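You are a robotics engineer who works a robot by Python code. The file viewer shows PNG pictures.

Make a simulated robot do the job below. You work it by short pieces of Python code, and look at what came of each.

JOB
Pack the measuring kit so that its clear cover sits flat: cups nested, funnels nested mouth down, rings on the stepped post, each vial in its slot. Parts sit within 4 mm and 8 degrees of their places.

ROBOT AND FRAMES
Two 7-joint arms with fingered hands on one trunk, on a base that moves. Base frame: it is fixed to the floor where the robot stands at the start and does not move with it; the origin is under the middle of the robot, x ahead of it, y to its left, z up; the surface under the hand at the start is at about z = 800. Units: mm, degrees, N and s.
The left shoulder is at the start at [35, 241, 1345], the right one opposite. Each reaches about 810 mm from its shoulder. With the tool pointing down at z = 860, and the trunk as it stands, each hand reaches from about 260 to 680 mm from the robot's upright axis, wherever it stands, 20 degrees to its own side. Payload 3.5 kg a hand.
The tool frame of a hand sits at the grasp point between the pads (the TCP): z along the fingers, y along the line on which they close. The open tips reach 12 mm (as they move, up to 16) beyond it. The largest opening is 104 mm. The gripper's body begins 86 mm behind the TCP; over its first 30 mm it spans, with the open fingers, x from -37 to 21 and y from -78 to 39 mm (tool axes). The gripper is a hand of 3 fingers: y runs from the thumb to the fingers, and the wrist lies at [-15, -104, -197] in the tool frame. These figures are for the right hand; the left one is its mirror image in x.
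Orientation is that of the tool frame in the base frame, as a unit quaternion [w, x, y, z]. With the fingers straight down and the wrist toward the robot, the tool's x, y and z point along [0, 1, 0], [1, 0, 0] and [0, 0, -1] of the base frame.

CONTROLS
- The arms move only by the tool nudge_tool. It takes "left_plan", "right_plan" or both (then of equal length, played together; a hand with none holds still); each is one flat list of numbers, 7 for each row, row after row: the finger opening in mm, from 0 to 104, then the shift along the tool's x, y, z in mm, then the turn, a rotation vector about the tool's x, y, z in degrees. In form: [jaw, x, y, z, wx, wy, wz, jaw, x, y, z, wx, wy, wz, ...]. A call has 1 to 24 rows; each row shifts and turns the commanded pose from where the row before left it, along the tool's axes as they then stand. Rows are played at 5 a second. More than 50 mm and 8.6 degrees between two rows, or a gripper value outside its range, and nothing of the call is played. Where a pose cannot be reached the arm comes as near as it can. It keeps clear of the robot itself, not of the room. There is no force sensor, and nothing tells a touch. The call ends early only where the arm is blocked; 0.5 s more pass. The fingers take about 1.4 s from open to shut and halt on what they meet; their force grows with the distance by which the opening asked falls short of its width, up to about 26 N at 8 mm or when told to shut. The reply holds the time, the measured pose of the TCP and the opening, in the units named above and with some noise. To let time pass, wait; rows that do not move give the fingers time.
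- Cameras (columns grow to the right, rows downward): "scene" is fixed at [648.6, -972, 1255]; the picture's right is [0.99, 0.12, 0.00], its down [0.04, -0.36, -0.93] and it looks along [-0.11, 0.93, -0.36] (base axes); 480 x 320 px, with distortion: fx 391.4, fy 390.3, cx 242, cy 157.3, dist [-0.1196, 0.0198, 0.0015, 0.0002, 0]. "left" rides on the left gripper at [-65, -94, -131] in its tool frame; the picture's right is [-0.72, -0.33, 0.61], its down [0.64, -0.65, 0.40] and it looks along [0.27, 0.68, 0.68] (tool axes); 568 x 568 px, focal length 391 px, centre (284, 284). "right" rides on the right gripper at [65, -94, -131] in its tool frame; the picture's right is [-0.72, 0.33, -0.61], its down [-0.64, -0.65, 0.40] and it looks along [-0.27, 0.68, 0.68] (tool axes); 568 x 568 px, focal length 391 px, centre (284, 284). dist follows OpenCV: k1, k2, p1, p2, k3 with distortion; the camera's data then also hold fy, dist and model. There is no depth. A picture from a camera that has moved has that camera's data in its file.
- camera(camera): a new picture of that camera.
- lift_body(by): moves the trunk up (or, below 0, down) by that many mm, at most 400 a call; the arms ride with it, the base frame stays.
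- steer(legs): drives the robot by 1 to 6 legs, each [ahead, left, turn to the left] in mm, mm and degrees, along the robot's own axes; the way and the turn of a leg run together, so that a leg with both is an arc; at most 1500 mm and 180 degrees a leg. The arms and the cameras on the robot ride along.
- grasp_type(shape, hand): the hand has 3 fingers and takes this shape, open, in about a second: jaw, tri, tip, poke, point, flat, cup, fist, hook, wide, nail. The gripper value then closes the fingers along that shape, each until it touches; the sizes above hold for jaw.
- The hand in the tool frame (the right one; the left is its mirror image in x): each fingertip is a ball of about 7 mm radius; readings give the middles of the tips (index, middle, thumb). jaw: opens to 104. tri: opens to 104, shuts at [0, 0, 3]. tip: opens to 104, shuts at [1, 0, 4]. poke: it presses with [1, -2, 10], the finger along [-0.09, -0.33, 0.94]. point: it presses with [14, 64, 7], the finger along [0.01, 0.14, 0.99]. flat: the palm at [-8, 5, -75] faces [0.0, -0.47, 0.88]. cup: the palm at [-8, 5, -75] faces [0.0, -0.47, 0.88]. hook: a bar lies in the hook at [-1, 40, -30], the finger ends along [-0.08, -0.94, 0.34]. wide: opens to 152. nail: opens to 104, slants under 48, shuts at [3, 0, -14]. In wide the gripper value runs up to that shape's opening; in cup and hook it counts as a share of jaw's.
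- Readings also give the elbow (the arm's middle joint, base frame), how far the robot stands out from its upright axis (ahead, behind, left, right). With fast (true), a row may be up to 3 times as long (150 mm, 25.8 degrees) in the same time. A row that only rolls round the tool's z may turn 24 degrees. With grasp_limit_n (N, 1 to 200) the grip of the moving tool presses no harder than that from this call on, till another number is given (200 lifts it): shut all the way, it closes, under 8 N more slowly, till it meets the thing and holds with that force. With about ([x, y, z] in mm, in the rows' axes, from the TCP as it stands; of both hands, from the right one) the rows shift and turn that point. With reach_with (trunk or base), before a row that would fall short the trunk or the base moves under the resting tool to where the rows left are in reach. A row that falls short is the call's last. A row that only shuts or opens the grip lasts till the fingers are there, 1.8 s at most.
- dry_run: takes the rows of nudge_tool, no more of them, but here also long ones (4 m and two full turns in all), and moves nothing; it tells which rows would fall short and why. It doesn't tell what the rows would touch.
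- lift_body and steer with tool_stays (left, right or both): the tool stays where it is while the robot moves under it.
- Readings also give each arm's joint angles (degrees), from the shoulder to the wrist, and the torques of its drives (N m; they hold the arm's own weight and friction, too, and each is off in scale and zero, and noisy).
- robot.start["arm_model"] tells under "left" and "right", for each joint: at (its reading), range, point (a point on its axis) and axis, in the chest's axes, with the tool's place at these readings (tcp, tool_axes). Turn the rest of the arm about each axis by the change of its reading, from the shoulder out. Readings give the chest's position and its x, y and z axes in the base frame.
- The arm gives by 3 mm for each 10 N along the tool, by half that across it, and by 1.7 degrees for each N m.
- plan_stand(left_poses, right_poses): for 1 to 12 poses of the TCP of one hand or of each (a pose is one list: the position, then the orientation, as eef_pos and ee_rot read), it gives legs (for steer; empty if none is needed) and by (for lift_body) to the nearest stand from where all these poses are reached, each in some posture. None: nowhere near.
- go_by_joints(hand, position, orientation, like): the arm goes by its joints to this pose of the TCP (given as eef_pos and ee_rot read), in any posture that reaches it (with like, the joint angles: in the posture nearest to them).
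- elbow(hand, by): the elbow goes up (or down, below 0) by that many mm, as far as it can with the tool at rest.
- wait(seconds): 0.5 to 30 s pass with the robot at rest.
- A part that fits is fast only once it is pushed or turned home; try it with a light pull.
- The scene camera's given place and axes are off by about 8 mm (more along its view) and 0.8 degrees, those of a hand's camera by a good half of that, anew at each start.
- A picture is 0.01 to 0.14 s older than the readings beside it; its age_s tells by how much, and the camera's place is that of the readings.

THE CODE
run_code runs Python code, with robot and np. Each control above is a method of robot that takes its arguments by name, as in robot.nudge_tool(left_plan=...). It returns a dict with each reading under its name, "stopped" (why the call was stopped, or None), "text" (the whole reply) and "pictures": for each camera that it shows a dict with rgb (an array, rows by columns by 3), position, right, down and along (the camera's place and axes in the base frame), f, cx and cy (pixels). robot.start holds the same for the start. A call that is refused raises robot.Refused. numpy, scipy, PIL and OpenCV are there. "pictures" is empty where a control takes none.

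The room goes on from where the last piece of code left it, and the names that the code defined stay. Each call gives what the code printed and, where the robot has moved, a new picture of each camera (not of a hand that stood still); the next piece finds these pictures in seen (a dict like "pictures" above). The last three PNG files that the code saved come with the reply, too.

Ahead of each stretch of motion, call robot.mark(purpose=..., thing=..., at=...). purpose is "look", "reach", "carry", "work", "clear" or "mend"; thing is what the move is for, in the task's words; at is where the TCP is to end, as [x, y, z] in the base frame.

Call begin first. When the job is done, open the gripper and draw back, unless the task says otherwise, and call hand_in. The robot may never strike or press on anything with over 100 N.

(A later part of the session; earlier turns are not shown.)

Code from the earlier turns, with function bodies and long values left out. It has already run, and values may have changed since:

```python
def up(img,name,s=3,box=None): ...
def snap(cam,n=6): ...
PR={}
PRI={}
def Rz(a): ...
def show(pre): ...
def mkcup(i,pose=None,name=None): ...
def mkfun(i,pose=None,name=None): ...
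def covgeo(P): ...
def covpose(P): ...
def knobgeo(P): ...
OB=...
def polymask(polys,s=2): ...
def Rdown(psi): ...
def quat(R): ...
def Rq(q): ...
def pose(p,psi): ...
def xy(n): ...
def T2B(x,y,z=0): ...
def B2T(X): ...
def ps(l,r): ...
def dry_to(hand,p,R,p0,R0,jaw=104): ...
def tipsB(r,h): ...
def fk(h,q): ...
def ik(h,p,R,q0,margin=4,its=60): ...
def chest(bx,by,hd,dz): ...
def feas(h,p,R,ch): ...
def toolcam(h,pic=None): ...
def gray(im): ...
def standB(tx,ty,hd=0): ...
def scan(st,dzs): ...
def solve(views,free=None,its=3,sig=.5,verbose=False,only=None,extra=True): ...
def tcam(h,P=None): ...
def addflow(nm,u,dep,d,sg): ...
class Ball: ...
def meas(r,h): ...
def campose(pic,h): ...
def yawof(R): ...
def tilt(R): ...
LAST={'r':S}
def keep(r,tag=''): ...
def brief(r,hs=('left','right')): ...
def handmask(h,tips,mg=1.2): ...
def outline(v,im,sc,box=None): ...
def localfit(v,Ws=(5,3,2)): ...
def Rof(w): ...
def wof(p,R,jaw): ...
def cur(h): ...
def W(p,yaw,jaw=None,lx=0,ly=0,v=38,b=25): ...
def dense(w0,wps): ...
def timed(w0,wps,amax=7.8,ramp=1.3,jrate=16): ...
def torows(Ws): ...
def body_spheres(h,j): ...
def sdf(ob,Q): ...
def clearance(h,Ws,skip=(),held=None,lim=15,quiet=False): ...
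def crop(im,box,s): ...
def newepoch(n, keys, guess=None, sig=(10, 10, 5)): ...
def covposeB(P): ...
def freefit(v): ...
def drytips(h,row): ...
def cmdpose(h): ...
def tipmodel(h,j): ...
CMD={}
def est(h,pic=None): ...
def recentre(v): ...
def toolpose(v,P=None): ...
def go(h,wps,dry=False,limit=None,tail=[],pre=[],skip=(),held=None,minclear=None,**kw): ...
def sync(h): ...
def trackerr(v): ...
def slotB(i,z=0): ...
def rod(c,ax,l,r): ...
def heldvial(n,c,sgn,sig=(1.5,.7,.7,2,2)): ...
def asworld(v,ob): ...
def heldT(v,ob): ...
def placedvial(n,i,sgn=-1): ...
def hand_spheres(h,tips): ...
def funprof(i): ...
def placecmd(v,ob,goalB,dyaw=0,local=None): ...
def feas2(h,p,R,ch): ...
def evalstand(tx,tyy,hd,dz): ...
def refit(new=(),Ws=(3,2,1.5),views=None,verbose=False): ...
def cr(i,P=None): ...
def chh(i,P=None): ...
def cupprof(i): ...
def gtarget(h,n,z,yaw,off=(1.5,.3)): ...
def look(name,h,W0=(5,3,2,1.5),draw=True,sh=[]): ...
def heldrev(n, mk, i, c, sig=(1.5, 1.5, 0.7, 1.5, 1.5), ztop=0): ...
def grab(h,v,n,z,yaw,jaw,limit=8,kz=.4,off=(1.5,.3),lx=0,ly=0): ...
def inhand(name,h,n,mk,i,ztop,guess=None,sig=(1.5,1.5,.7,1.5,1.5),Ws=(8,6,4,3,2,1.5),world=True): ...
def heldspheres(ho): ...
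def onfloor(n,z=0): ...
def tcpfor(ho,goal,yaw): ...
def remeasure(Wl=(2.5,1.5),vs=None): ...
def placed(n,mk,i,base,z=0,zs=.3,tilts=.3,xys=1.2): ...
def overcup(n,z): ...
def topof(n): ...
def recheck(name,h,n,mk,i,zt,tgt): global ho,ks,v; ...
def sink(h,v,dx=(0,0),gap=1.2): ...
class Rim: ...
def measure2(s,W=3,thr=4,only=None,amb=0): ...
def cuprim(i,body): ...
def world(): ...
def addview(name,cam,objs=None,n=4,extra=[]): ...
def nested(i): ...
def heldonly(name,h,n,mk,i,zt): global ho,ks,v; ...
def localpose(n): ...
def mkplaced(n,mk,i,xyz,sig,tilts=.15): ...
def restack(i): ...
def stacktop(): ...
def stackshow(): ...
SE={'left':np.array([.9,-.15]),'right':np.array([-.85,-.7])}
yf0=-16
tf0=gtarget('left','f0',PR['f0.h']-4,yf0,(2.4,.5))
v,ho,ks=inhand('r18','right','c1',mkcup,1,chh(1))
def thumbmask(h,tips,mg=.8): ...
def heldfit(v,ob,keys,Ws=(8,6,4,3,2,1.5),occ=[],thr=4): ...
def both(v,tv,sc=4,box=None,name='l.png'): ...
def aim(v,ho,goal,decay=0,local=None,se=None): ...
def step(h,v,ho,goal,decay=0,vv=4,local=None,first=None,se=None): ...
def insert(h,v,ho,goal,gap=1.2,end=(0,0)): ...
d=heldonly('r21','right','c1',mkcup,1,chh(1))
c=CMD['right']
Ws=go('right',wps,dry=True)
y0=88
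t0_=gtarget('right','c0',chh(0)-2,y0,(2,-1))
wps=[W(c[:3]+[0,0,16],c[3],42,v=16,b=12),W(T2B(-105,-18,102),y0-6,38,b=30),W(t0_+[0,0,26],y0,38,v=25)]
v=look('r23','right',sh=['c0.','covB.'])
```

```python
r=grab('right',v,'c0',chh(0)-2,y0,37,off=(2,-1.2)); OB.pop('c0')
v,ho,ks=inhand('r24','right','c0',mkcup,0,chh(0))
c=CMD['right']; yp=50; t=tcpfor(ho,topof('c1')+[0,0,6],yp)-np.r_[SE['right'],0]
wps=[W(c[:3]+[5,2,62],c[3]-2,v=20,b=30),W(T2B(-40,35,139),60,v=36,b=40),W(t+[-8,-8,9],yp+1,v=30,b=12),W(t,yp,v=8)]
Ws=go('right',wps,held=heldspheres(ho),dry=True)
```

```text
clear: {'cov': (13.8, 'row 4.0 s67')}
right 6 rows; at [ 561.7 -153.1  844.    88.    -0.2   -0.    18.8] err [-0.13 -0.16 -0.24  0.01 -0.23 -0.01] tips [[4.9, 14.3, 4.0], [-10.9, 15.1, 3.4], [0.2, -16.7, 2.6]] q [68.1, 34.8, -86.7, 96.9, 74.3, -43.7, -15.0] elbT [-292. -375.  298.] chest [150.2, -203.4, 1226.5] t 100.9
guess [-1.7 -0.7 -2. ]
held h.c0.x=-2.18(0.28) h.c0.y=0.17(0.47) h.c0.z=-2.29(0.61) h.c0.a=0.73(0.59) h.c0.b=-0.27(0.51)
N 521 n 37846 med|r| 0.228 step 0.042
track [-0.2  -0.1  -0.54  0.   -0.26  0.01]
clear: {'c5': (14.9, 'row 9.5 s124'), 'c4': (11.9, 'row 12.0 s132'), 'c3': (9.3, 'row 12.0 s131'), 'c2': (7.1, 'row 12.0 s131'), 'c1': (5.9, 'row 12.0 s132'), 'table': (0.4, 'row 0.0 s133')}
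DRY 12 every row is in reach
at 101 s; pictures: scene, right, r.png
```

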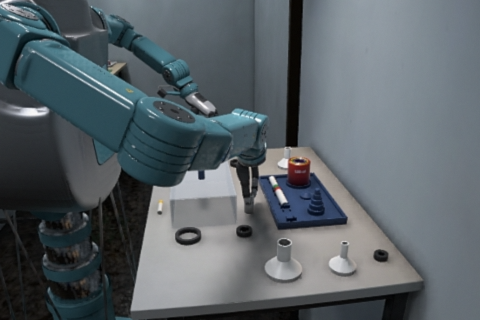

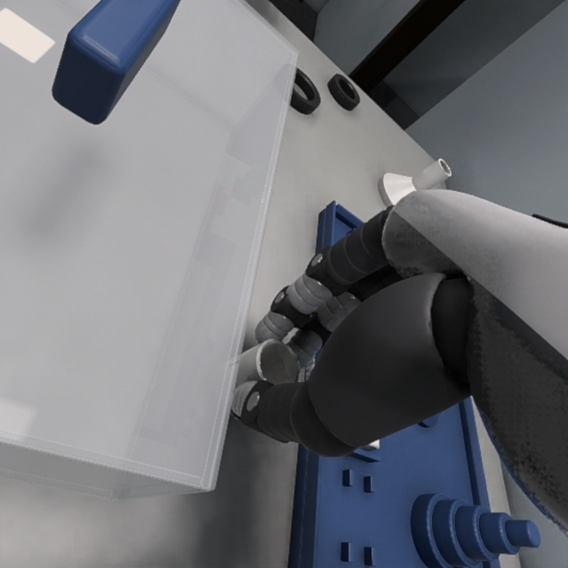

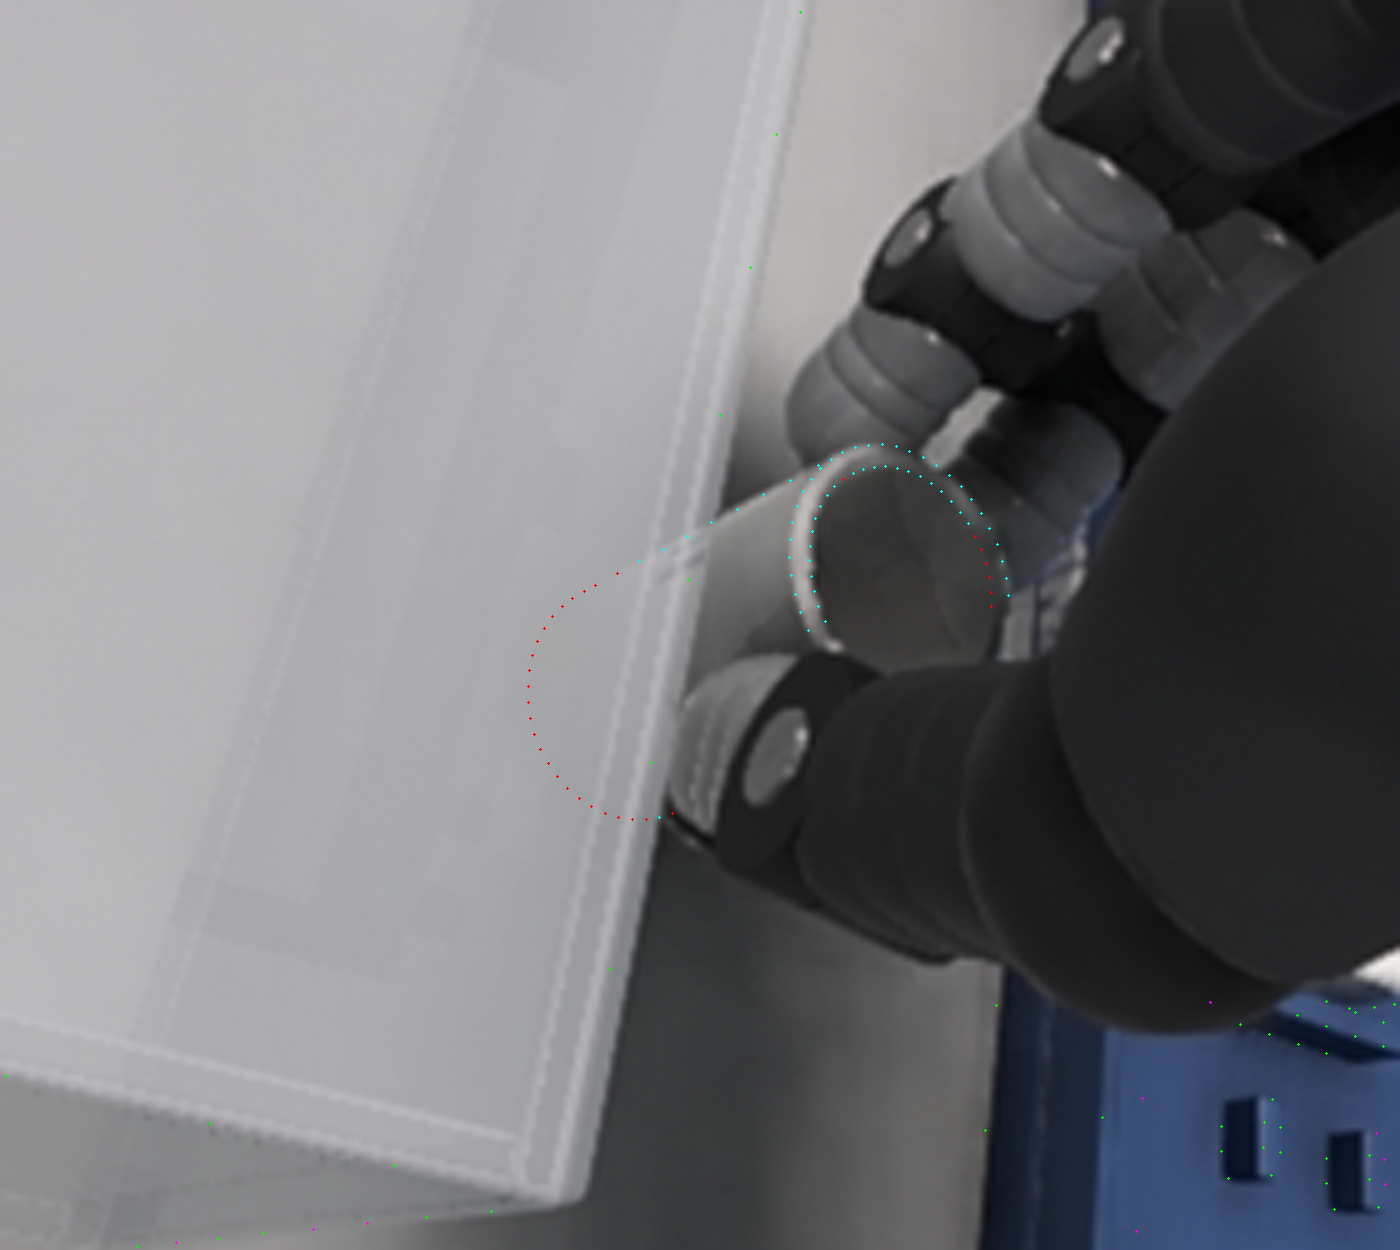

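```python
robot.mark(purpose='carry',thing='white cup',at=list(map(float,t-[0,0,38])))
r=go('right',wps,held=heldspheres(ho),minclear=3)
recheck('r25','right','c0',mkcup,0,chh(0),lambda:topof('c1'))
r=step('right',v,ho,topof('c1')+Rz(14)@[0,0,2.8],decay=.5,first=1.5,se=SE['right'])
recheck('r26','right','c0',mkcup,0,chh(0),lambda:topof('c1')); stackshow()
```

```text
clear: {'c5': (14.9, 'row 9.5 s124'), 'c4': (11.9, 'row 12.0 s132'), 'c3': (9.3, 'row 12.0 s131'), 'c2': (7.1, 'row 12.0 s131'), 'c1': (5.9, 'row 12.0 s132'), 'table': (0.4, 'row 0.0 s133')}
right 12 rows; at [680.5   1.6 925.7  50.2  -0.1  -0.1  17.1] err [-1.15  0.3   0.55  0.16 -0.15 -0.06] tips [[4.9, 14.3, 4.0], [-10.9, 15.1, 3.4], [0.0, -18.0, 2.7]] q [80.3, 1.3, -82.0, 58.0, 57.5, -53.3, 24.9] elbT [-234. -204.  341.] chest [149.4, -203.6, 1224.4] t 103.8
guess [-2.2  0.2 -2.3]
held h.c0.x=-2.82(0.18) h.c0.y=0.07(0.29) h.c0.z=-2.40(0.35) h.c0.a=0.62(0.29) h.c0.b=0.49(0.22)
N 527 n 38537 med|r| 0.229 step 0.045
track [-1.28 -0.03  0.28  0.22 -0.36 -0.08]
foot [21.19 81.82 81.89] axis [ 0.45 -0.18] target [21.5  81.15 75.49] off [-0.31  0.66  6.4 ]
shift [ 0.25 -0.23 -3.6 ]
clear: {}
right 3 rows; at [679.5   1.6 921.7  50.2  -0.1  -0.1  17.1] err [-2.48  0.59  0.12  0.19 -0.12 -0.08] tips [[4.9, 14.3, 4.0], [-10.9, 15.1, 3.4], [0.0, -18.0, 2.7]] q [79.9, 1.3, -82.1, 58.1, 57.1, -53.0, 25.1] elbT [-233. -207.  341.] chest [149.4, -203.5, 1224.4] t 104.7
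guess [-2.8  0.1 -2.4]
held h.c0.x=-2.82(0.17) h.c0.y=-0.02(0.29) h.c0.z=-2.50(0.34) h.c0.a=0.55(0.28) h.c0.b=0.48(0.22)
N 533 n 39220 med|r| 0.229 step 0.045
track [-2.11  0.2   0.15  0.22 -0.3  -0.08]
foot [20.58 81.9  78.26] axis [ 0.44 -0.18] target [21.54 81.27 75.62] off [-0.96  0.63  2.64]
{1: [21.48, 81.26, 17.31], 2: [21.11, 81.48, 12.97], 3: [20.77, 81.19, 8.92], 4: [20.59, 80.86, 5.02], 5: [20.97, 80.68, 0.85]}
at 105 s; pictures: scene, right, r.png
```

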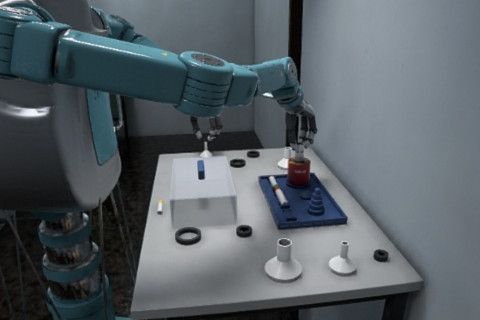

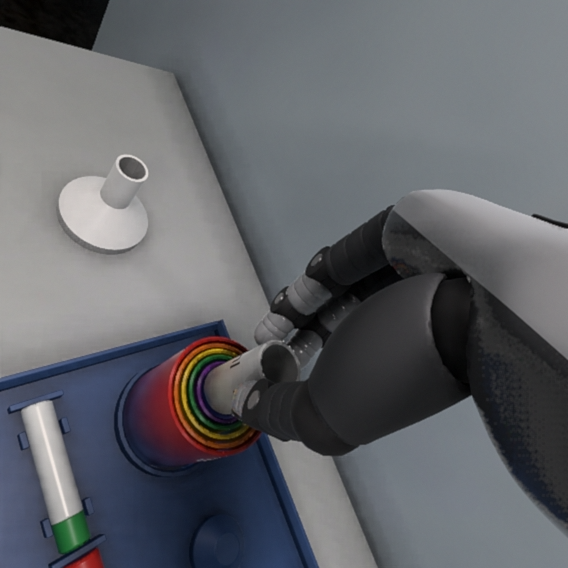

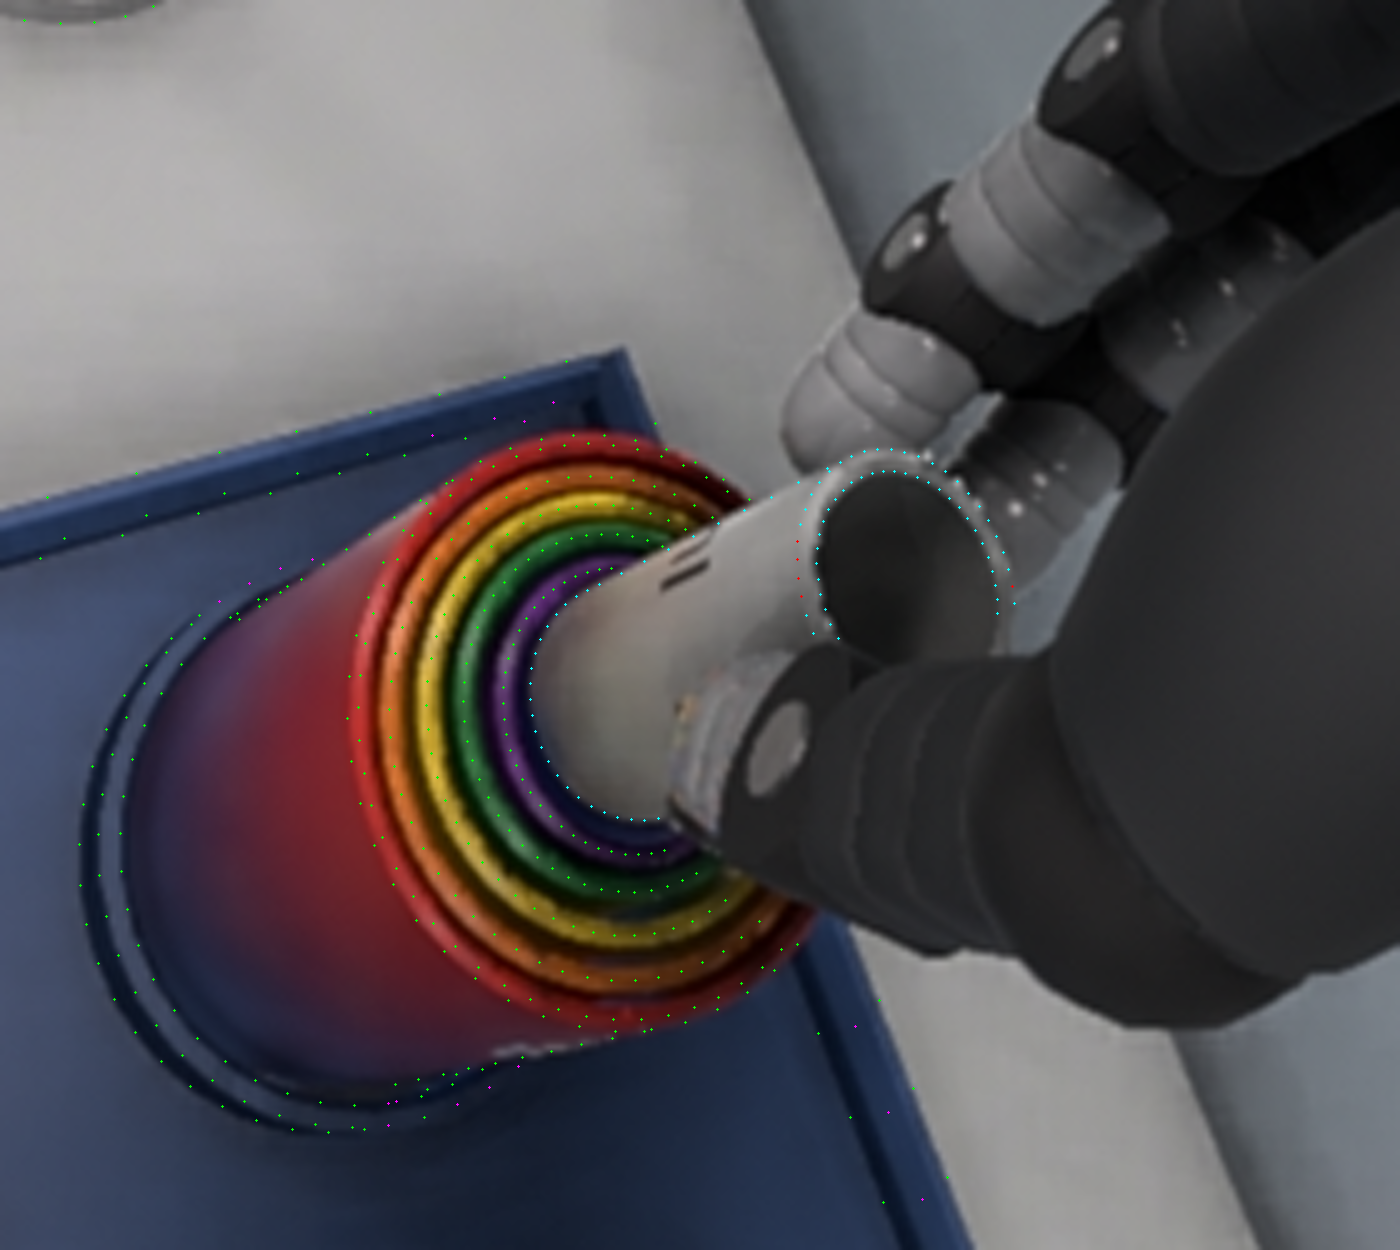

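```python
r=insert('right',v,ho,topof('c1')+Rz(14)@[-.3,0,0],end=(-.3,-.3),gap=1.6); d=heldonly('r27','right','c0',mkcup,0,chh(0))
if np.abs(d[:3]).max()<1.5 and np.abs(d[3:]).max()<3.5:
    robot.mark(purpose='clear',thing='white cup',at=list(map(float,CMD['right'][:3]+[0,0,20])))
    r=go('right',[],tail=[36])
    restack(0); v=look('r28','right',W0=(5,4,3,2,1.5),draw=False); stackshow(); v.draw('r.png',6,(150,290,330,460),meas=True)
```

```text
shift [ 0.79 -0.45]
clear: {'c5': (5.1, 'row 7.0 s47'), 'c4': (2.5, 'row 7.0 s47'), 'c3': (1.3, 'row 7.0 s23'), 'c2': (0.9, 'row 7.0 s23'), 'c1': (0.8, 'row 7.0 s23')}
right 7 rows; at [679.9   0.2 889.   50.2  -0.1  -0.1  17.1] err [-2.58  0.03  0.52  0.17 -0.12 -0.06] tips [[4.9, 14.3, 4.0], [-10.9, 15.1, 3.4], [0.0, -18.0, 2.7]] q [76.7, 0.1, -82.7, 54.3, 55.6, -49.4, 23.6] elbT [-241. -197.  324.] chest [149.4, -203.6, 1224.4] t 106.4
held h.c0.x=-2.79(0.48) h.c0.y=-0.14(0.79) h.c0.z=-2.66(1.05) h.c0.a=0.64(0.80) h.c0.b=0.14(0.67)
slip [ 0.04 -0.12 -0.16  0.09 -0.35]
right 1 rows; at [679.9   0.4 889.3  50.2  -0.1  -0.1  34.6] err [-2.62  0.21  0.83  0.18 -0.13 -0.06] tips [[5.9, 24.8, 3.5], [-11.1, 24.5, 3.9], [0.3, -26.2, 2.9]] q [76.7, 0.1, -82.7, 54.3, 55.6, -49.4, 23.6] elbT [-241. -197.  324.] chest [149.4, -203.5, 1224.4] t 107.8
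N 569 n 39911 med|r| 0.227 step 0.057
track [-1.78  0.02  0.7   0.19 -0.15 -0.08]
{0: [20.92, 81.81, 21.22], 1: [21.38, 81.36, 17.0], 2: [21.33, 81.7, 12.95], 3: [21.1, 81.39, 8.96], 4: [20.88, 81.07, 4.96], 5: [21.4, 80.93, 0.89]}
at 108 s; pictures: scene, right, r.png
```

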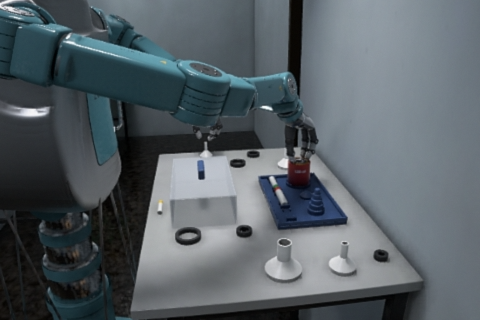

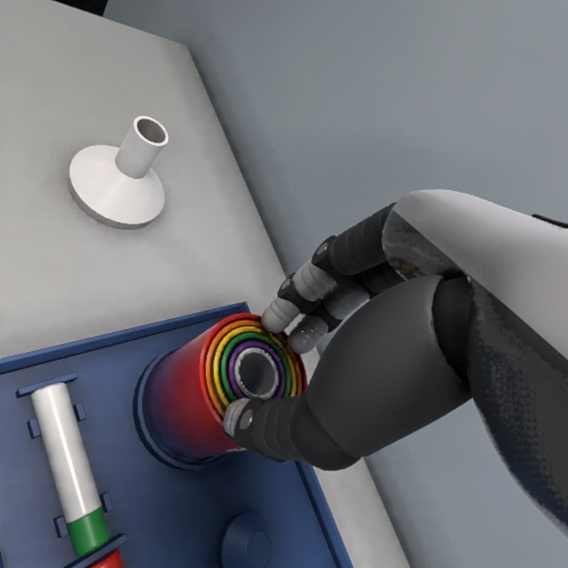

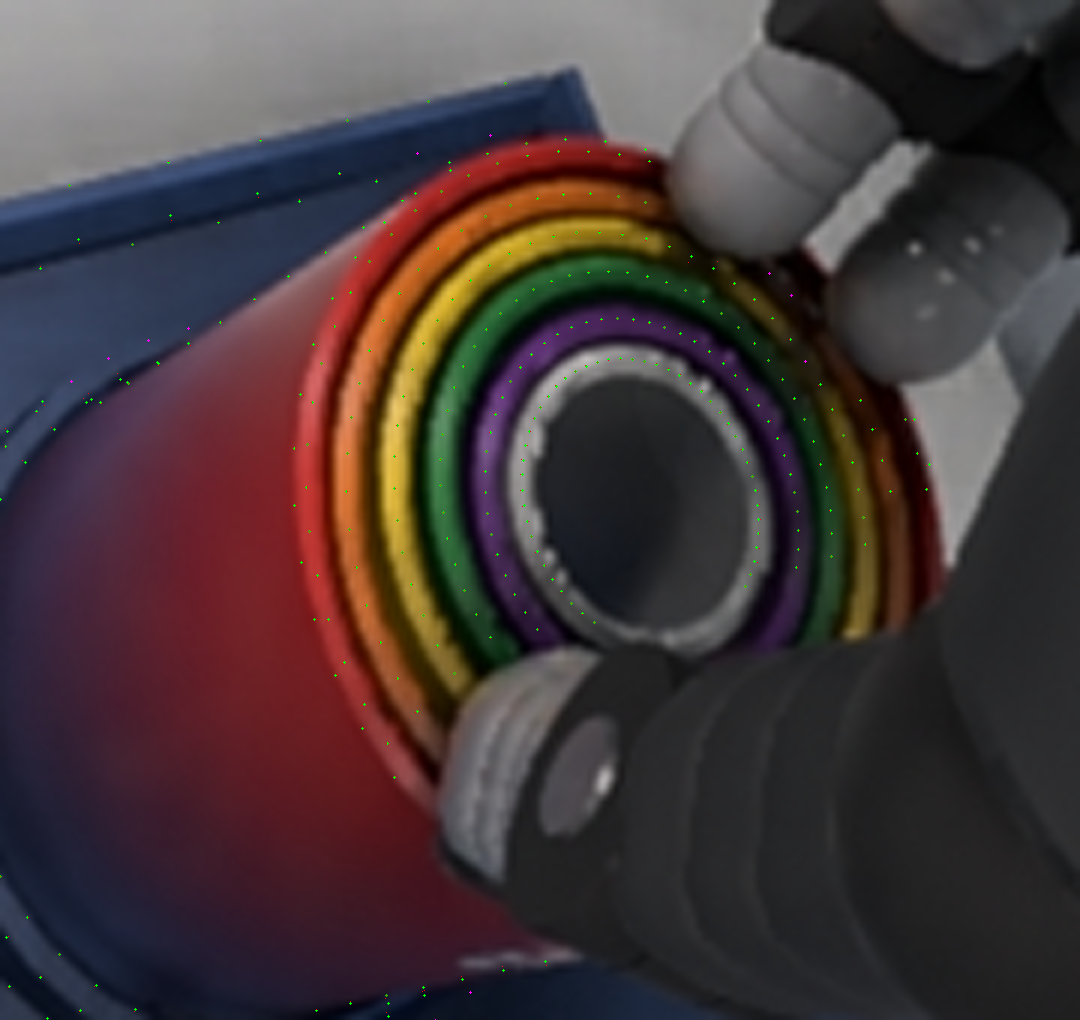

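```python
c=CMD['right']; yf1=18; tf1=gtarget('right','f1',PR['f1.h']-4,yf1,(2.4,0))
wps=[W(c[:3]+[0,0,16],c[3],36,v=16,b=12),W(T2B(13,-245,104),yf1+3,32,b=36),W(tf1+[0,0,26],yf1,30,v=25)]
robot.mark(purpose='reach',thing='second funnel',at=list(map(float,tf1)))
r=go('right',wps,minclear=0)
look('r29','right',sh=['f1.'])
v=look('l24','left',sh=['f0.'],draw=False)
robot.mark(purpose='reach',thing='smallest funnel',at=list(map(float,tf0)))
r=grab('left',v,'f0',PR['f0.h']-4,yf0,24,off=(2.4,.5),limit=6); OB.pop('f0')
v,ho,ks=inhand('l25','left','f0',mkfun,0,PR['f0.h'],sig=(1.5,1.5,.7,3,3))
```

```text
clear: {'c5': (0.9, 'row 0.0 s23'), 'c4': (0.8, 'row 0.0 s23'), 'c3': (1.7, 'row 0.0 s23'), 'c2': (3.6, 'row 0.0 s23'), 'c1': (5.8, 'row 0.0 s79'), 'c0': (8.4, 'row 0.0 s79')}
right 13 rows; at [ 762.3 -353.1  878.2   18.2    0.1   -0.1   29.9] err [ 2.14 -1.07 -0.17  0.21  0.08 -0.13] tips [[6.2, 22.0, 4.2], [-10.9, 21.5, 5.0], [-0.3, -23.1, 3.5]] q [70.3, 49.2, -79.0, 84.8, 49.6, -49.6, 42.1] elbT [-327. -439.  334.] chest [148.8, -203.4, 1226.0] t 110.9
N 575 n 40171 med|r| 0.227 step 0.071
track [ 2.2   0.09 -0.54  0.21  0.08 -0.08]
f1. x=760.95(0.23) y=-354.41(0.19) r=25.50(0.06) rs=6.99(0.03) hc=25.93(0.11) h=55.51(0.08)
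N 581 n 40997 med|r| 0.227 step 0.066
track [ 0.43 -0.36  0.54  0.01  0.03  0.05]
f0. x=388.40(0.22) y=195.91(0.18) r=20.98(0.06) rs=4.02(0.05) hc=24.45(0.25) h=51.30(0.16)
clear: {}
left 6 rows; at [388.  193.3 849.2 -15.9  -0.   -0.    0.4] err [ 1.08 -0.72  1.33  0.1  -0.   -0.01] tips [[-6.4, 1.3, 3.3], [10.9, 6.3, 4.0], [-1.2, -8.0, 2.0]] q [20.7, 85.2, -51.0, 123.9, 46.7, -28.0, 25.3] elbT [-495.  553.  382.] chest [148.9, -203.4, 1226.0] t 113.3
guess [ 2.6 -0.4 -2.9]
held h.f0.x=3.79(0.26) h.f0.y=0.52(0.34) h.f0.z=-3.39(0.42) h.f0.a=1.85(0.34) h.f0.b=-0.42(0.30)
N 587 n 41537 med|r| 0.227 step 0.047
track [ 0.96 -0.94  1.16  0.01  0.    0.06]
at 113 s; pictures: scene, right, left, r.png, l.png
```

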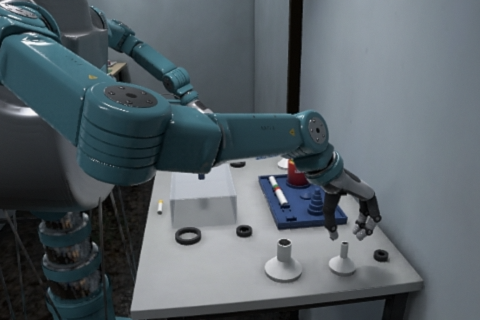

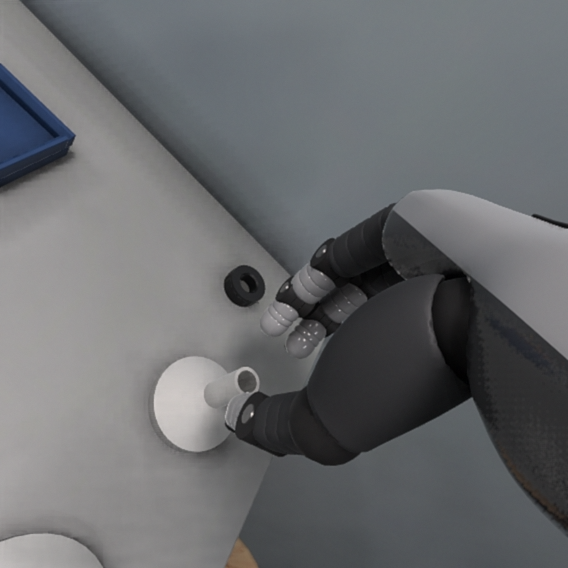

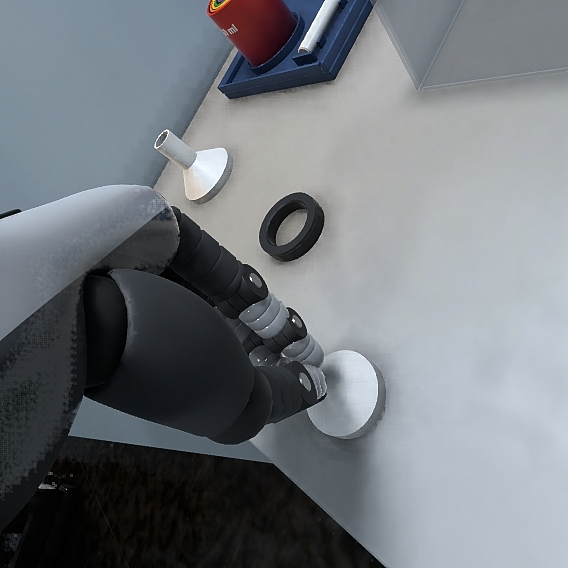

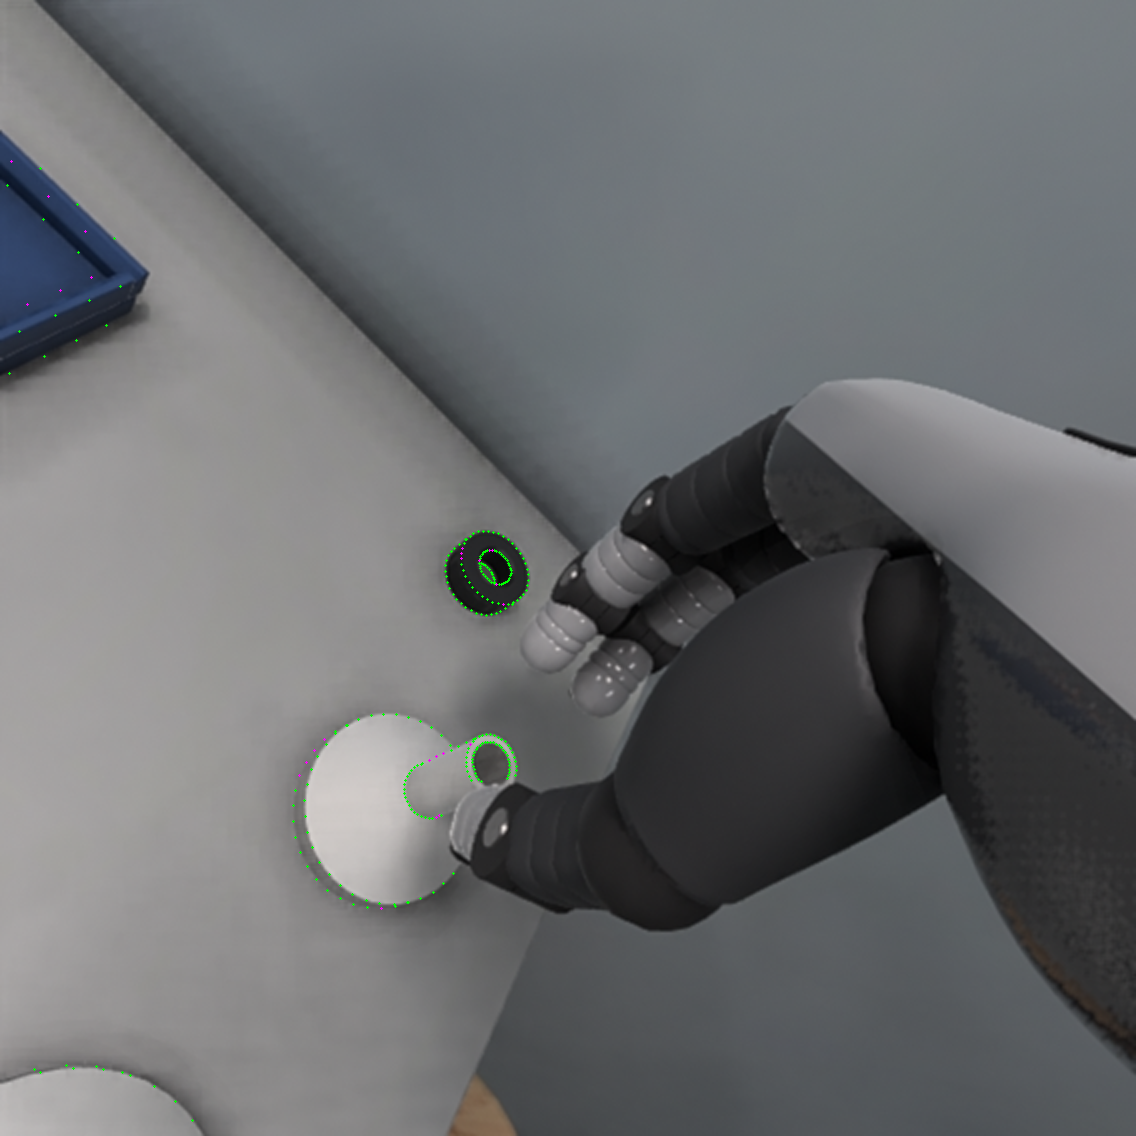

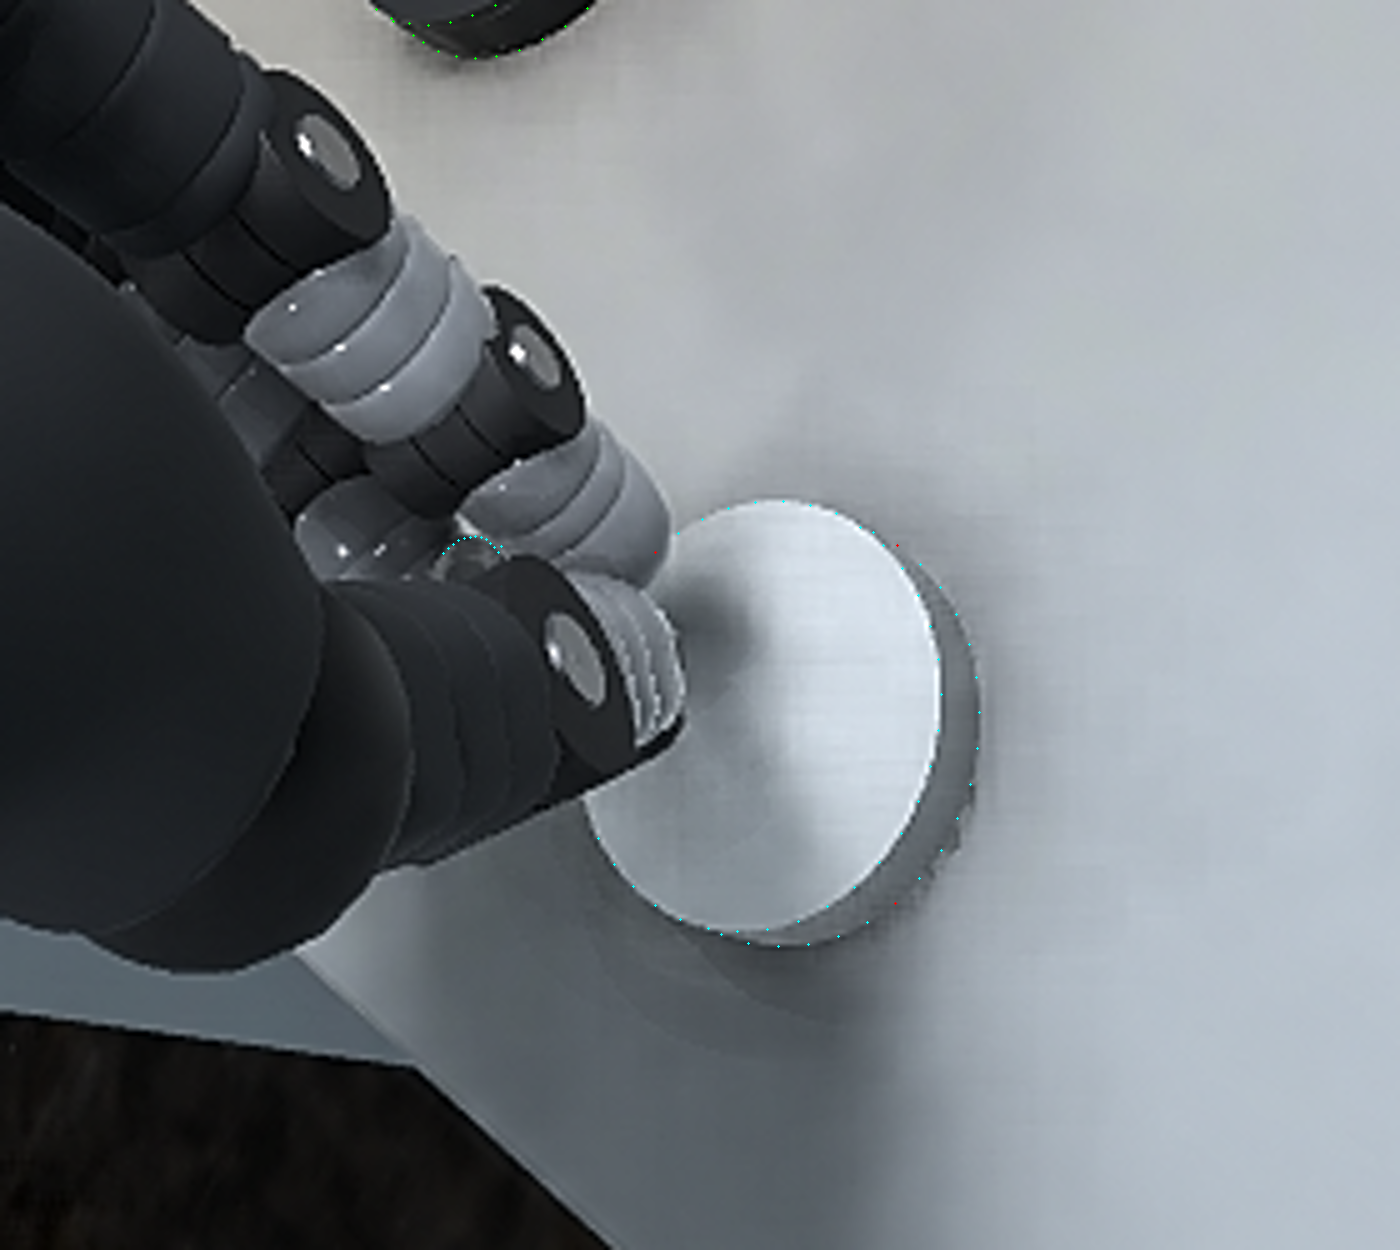

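```python
c=CMD['left']; yp=-10; t=tcpfor(ho,onfloor('cone',19),yp)-np.r_[SE['left'],0]
wps=[W(c[:3]+[0,0,30],c[3],v=12,b=20),W(T2B(-110,180,140),-14,v=36,b=60),W(T2B(5,12,135),yp,v=38,b=35),W(t+[0,0,12],yp,v=22,b=6),W(t,yp,v=8)]
robot.mark(purpose='carry',thing='smallest funnel',at=list(map(float,t-[0,0,19])))
r=go('left',wps,held=heldspheres(ho),minclear=3)
def recheck(name,h,n,mk,i,zt,tgt,tl=1.5,Ws=(5,3,2,1.5)):
    global v,ho,ks
    old=[PR[k] for k in ks]
    v,ho,ks=inhand(name,h,n,mk,i,zt,guess=old[:3],sig=(1.5,1.5,.4,tl,tl),Ws=Ws); a,ax=heldT(v,ho); print('foot',a.round(2),'axis',np.degrees(ax[:2]).round(2),'target',B2T(tgt()).round(2),'off',(a-B2T(tgt())).round(2))
recheck('l26','left','f0',mkfun,0,PR['f0.h'],lambda:onfloor('cone'),tl=4,Ws=(10,8,5,3,2,1.5))
```

```text
clear: {'cone': (12.0, 'row 18.0 s116'), 'c5': (10.2, 'row 13.5 s104'), 'c4': (12.4, 'row 13.2 s104'), 'c3': (14.1, 'row 12.8 s119'), 'table': (-1.5, 'row 0.0 s117')}
left 18 rows; at [702.2 -82.9 876.5 -10.1  -0.1   0.1   0. ] err [-0.02  0.28 -0.38 -0.12 -0.13  0.05] tips [[-6.0, -1.3, 1.8], [11.2, 2.2, 3.5], [2.4, -1.3, 1.7]] q [62.4, 4.2, -60.8, 64.8, 31.2, -62.3, 28.8] elbT [-268.  251.  264.] chest [150.9, -203.0, 1225.7] t 117.3
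guess [ 3.8  0.5 -3.4]
held h.f0.x=1.72(0.53) h.f0.y=-1.30(0.60) h.f0.z=-3.28(0.39) h.f0.a=3.22(0.85) h.f0.b=-3.09(0.81)
N 593 n 42271 med|r| 0.226 step 0.041
track [-0.26 -0.02 -0.52 -0.1  -0.1   0.08]
foot [16.23 -2.38 27.67] axis [4.07 1.47] target [21.81  0.03  9.16] off [-5.58 -2.41 18.51]
at 117 s; pictures: scene, left, l.png
```

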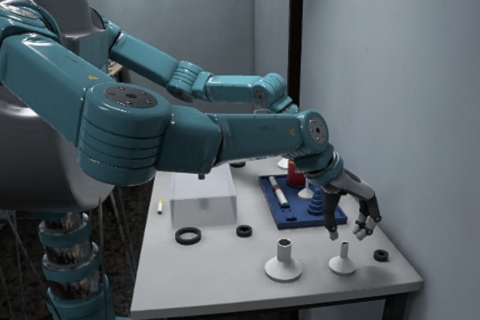

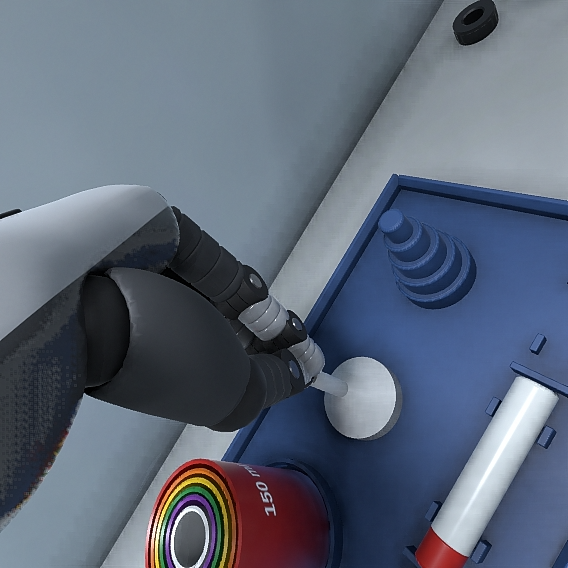

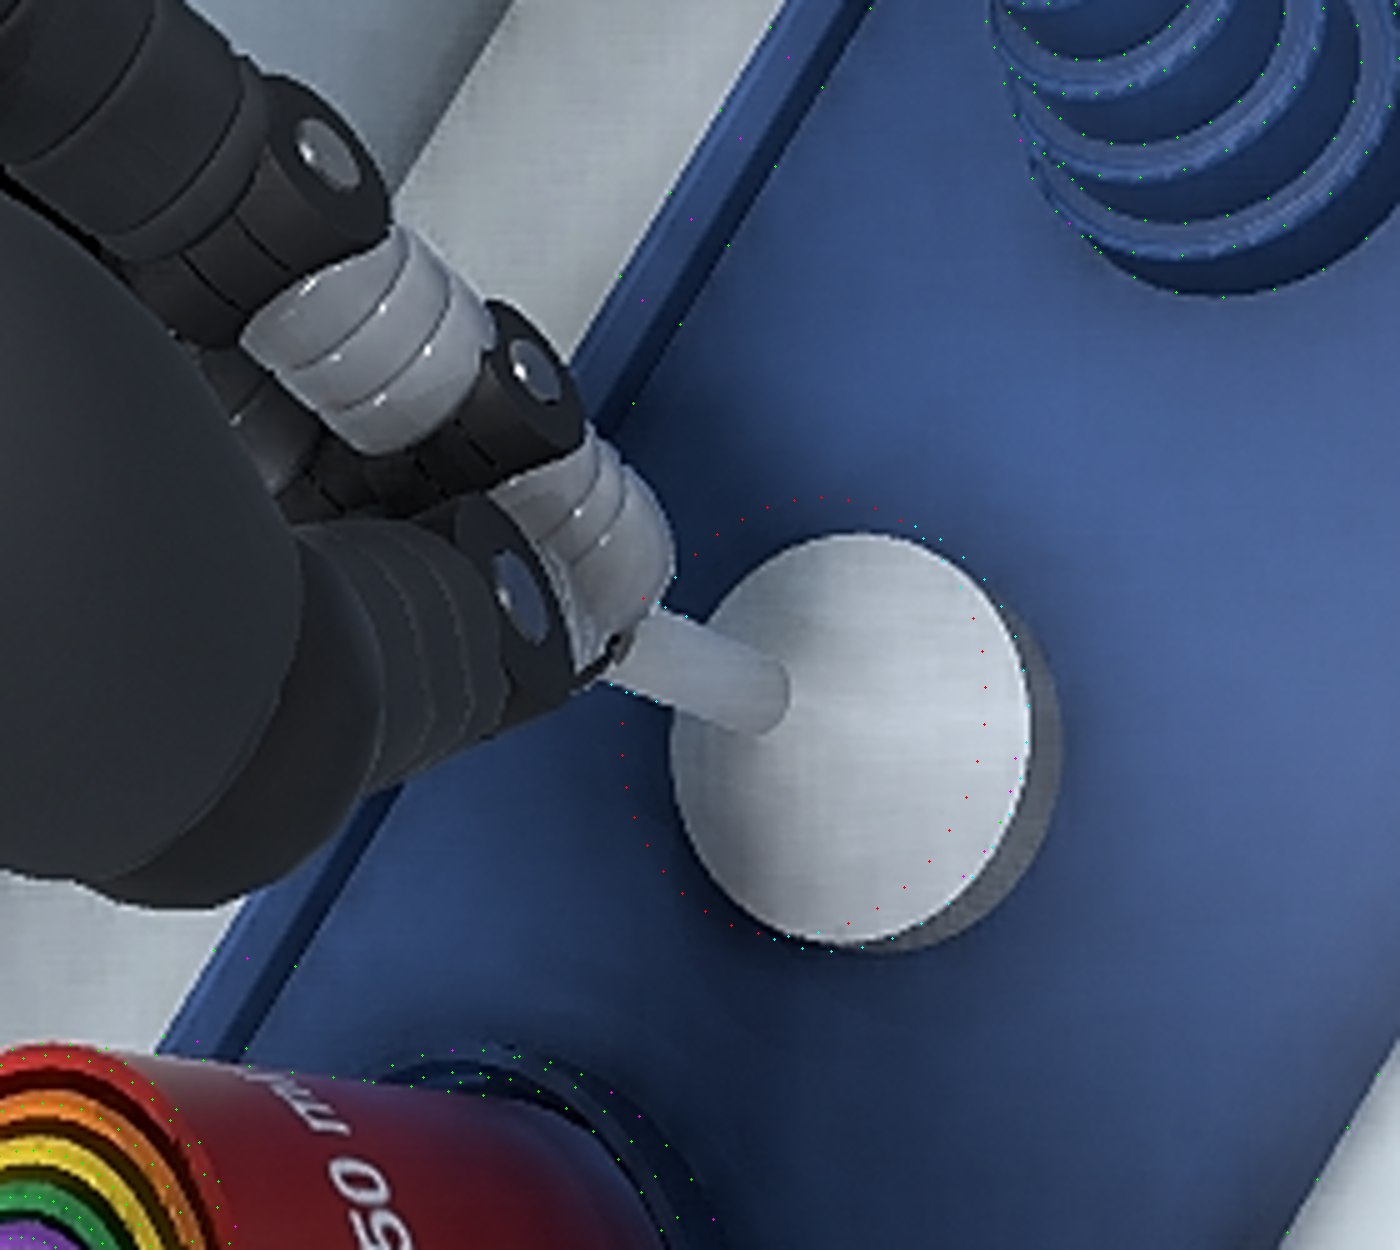

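```python
ob=mkplaced('f0',mkfun,0,[PR['cone.x'],PR['cone.y'],.8],(4,3),tilts=4); ob.circ=[1,2,3,4,5]
v.objs=world(); v.M={}; v.mask=handmask('left',v.r['left_fingertips'])
refit([v],(8,6,4,3,2,1.5)); show([ob.tag,'cone.']); v.draw('l.png',6,(270,310,430,460))
sN=snap('scene',4); up(sN['rgb'],'s.png',10,(255,140,355,230))
```

```text
N 598 n 42361 med|r| 0.226 step 0.06
q19.f0. x=21.20(0.39) y=-0.98(0.14) z=1.08(0.69) a=0.06(0.28) b=-0.20(0.38)
cone. x=21.81(0.05) y=0.03(0.03) r=16.86(0.02) h0=4.99(0.06) h=13.72(0.08) rt=7.74(0.03)
at 117 s; pictures: l.png, s.png
```

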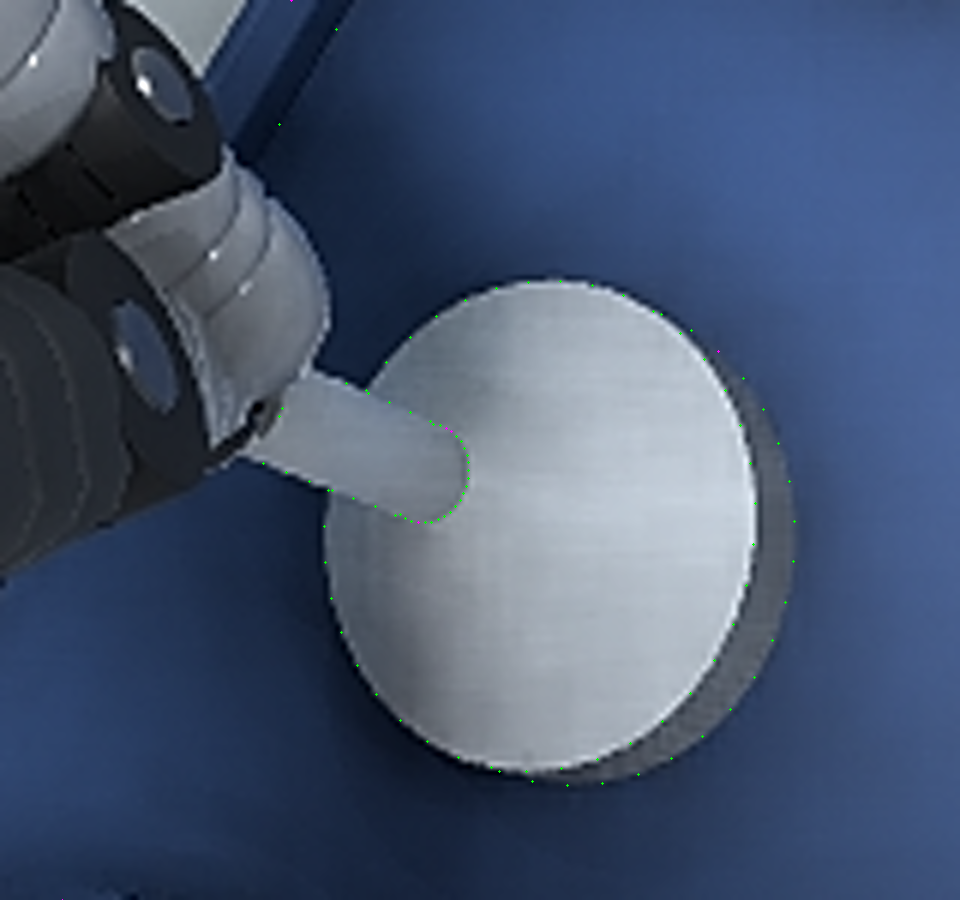

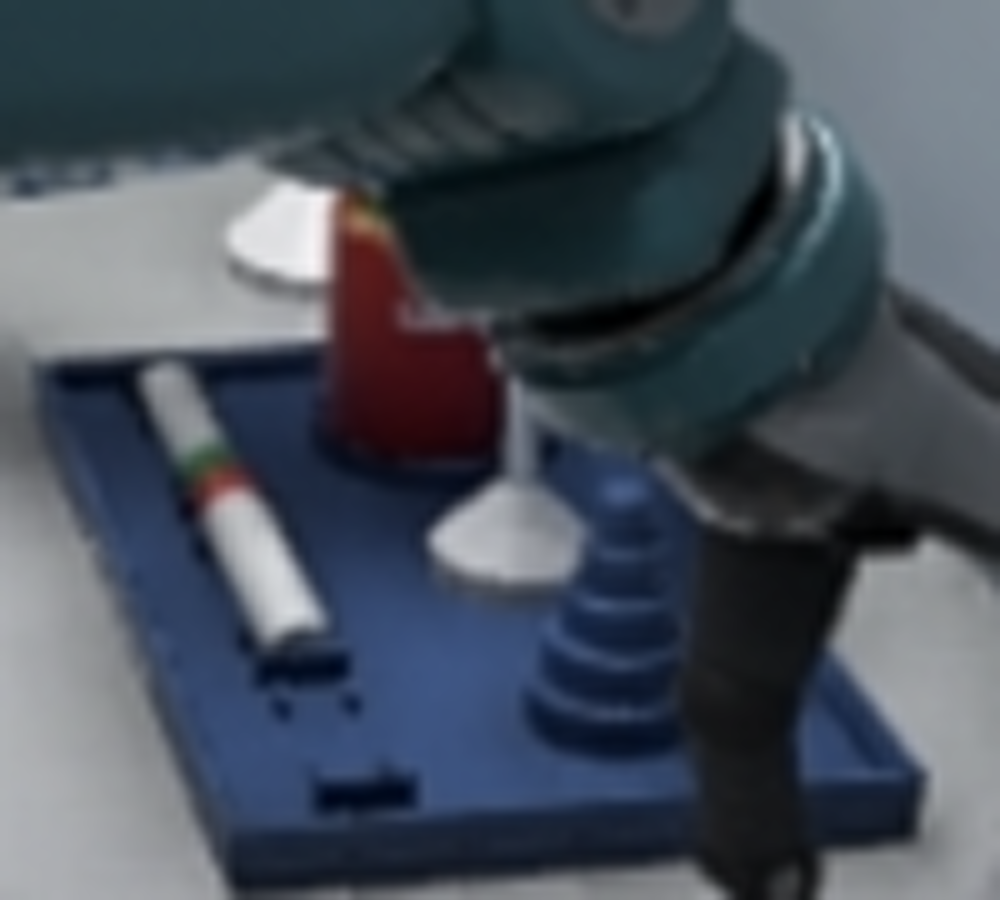

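```python
for k in'ab': PRI[ob.tag+k]=(0,.3)
PRI[ob.tag+'z']=(.85,.2)
c=CMD['left']; yf2=-4; tf2=gtarget('left','f2',PR['f2.h']-7,yf2,(2.2,-1))
wps=[W(c[:3]+[0,0,32],c[3],10,v=16,b=18),W(T2B(25,195,106),yf2,34,b=34),W(tf2+[0,0,28],yf2,36,v=25)]
robot.mark(purpose='reach',thing='third funnel',at=list(map(float,tf2)))
r=go('left',wps,minclear=0)
look('l27','left',sh=['f2.',ob.tag])
v=look('r30','right',sh=['f1.'],draw=False)
robot.mark(purpose='reach',thing='second funnel',at=list(map(float,tf1-[0,0,4])))
r=grab('right',v,'f1',PR['f1.h']-8,yf1,28,off=(2.4,-.3),limit=8); OB.pop('f1')
v,ho,ks=inhand('r31','right','f1',mkfun,1,PR['f1.h'],sig=(1.5,1.5,.7,3,3))
```

```text
clear: {'f2': (9.9, 'row 10.0 s23'), 'f0': (4.6, 'row 0.0 s79')}
left 10 rows; at [653.6 142.8 879.9  -4.1  -0.2  -0.   35.2] err [ 0.74  1.58 -1.22 -0.1  -0.18 -0.05] tips [[-5.4, 25.2, 4.3], [10.8, 24.6, 3.5], [1.2, -25.3, 3.0]] q [56.1, 34.3, -51.9, 79.9, 45.7, -59.2, 17.1] elbT [-315.  405.  266.] chest [149.3, -204.1, 1226.3] t 119.6
N 604 n 42883 med|r| 0.224 step 0.062
track [ 1.11  0.89 -0.54 -0.16 -0.19 -0.05]
f2. x=652.02(0.19) y=143.52(0.13) r=29.97(0.03) rs=9.98(0.02) hc=27.37(0.09) h=59.22(0.06)
q19.f0. x=21.31(0.16) y=-0.95(0.11) z=0.87(0.19) a=0.02(0.20) b=-0.06(0.23)
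N 610 n 43147 med|r| 0.224 step 0.065
track [ 1.79  0.18 -1.3   0.23  0.13 -0.12]
f1. x=761.02(0.22) y=-354.49(0.18) r=25.50(0.05) rs=6.99(0.03) hc=25.88(0.11) h=55.45(0.07)
clear: {}
right 6 rows; at [ 758.  -353.6  849.9   18.2    0.1   -0.2    4.8] err [-1.32 -1.41  1.09  0.16  0.08 -0.18] tips [[5.6, 10.7, 3.3], [-10.7, 10.5, 3.9], [1.2, -9.4, 2.7]] q [67.2, 48.2, -79.3, 83.0, 46.9, -46.7, 43.4] elbT [-332. -434.  324.] chest [149.3, -204.1, 1226.3] t 122.4
guess [-1.8  2.6 -6.4]
held h.f1.x=-2.39(0.20) h.f1.y=2.46(0.30) h.f1.z=-6.44(0.37) h.f1.a=0.49(0.24) h.f1.b=0.44(0.21)
N 616 n 43283 med|r| 0.224 step 0.041
track [-1.48 -0.75  1.1   0.19  0.06 -0.18]
at 122 s; pictures: scene, right, left, l.png, r.png
```

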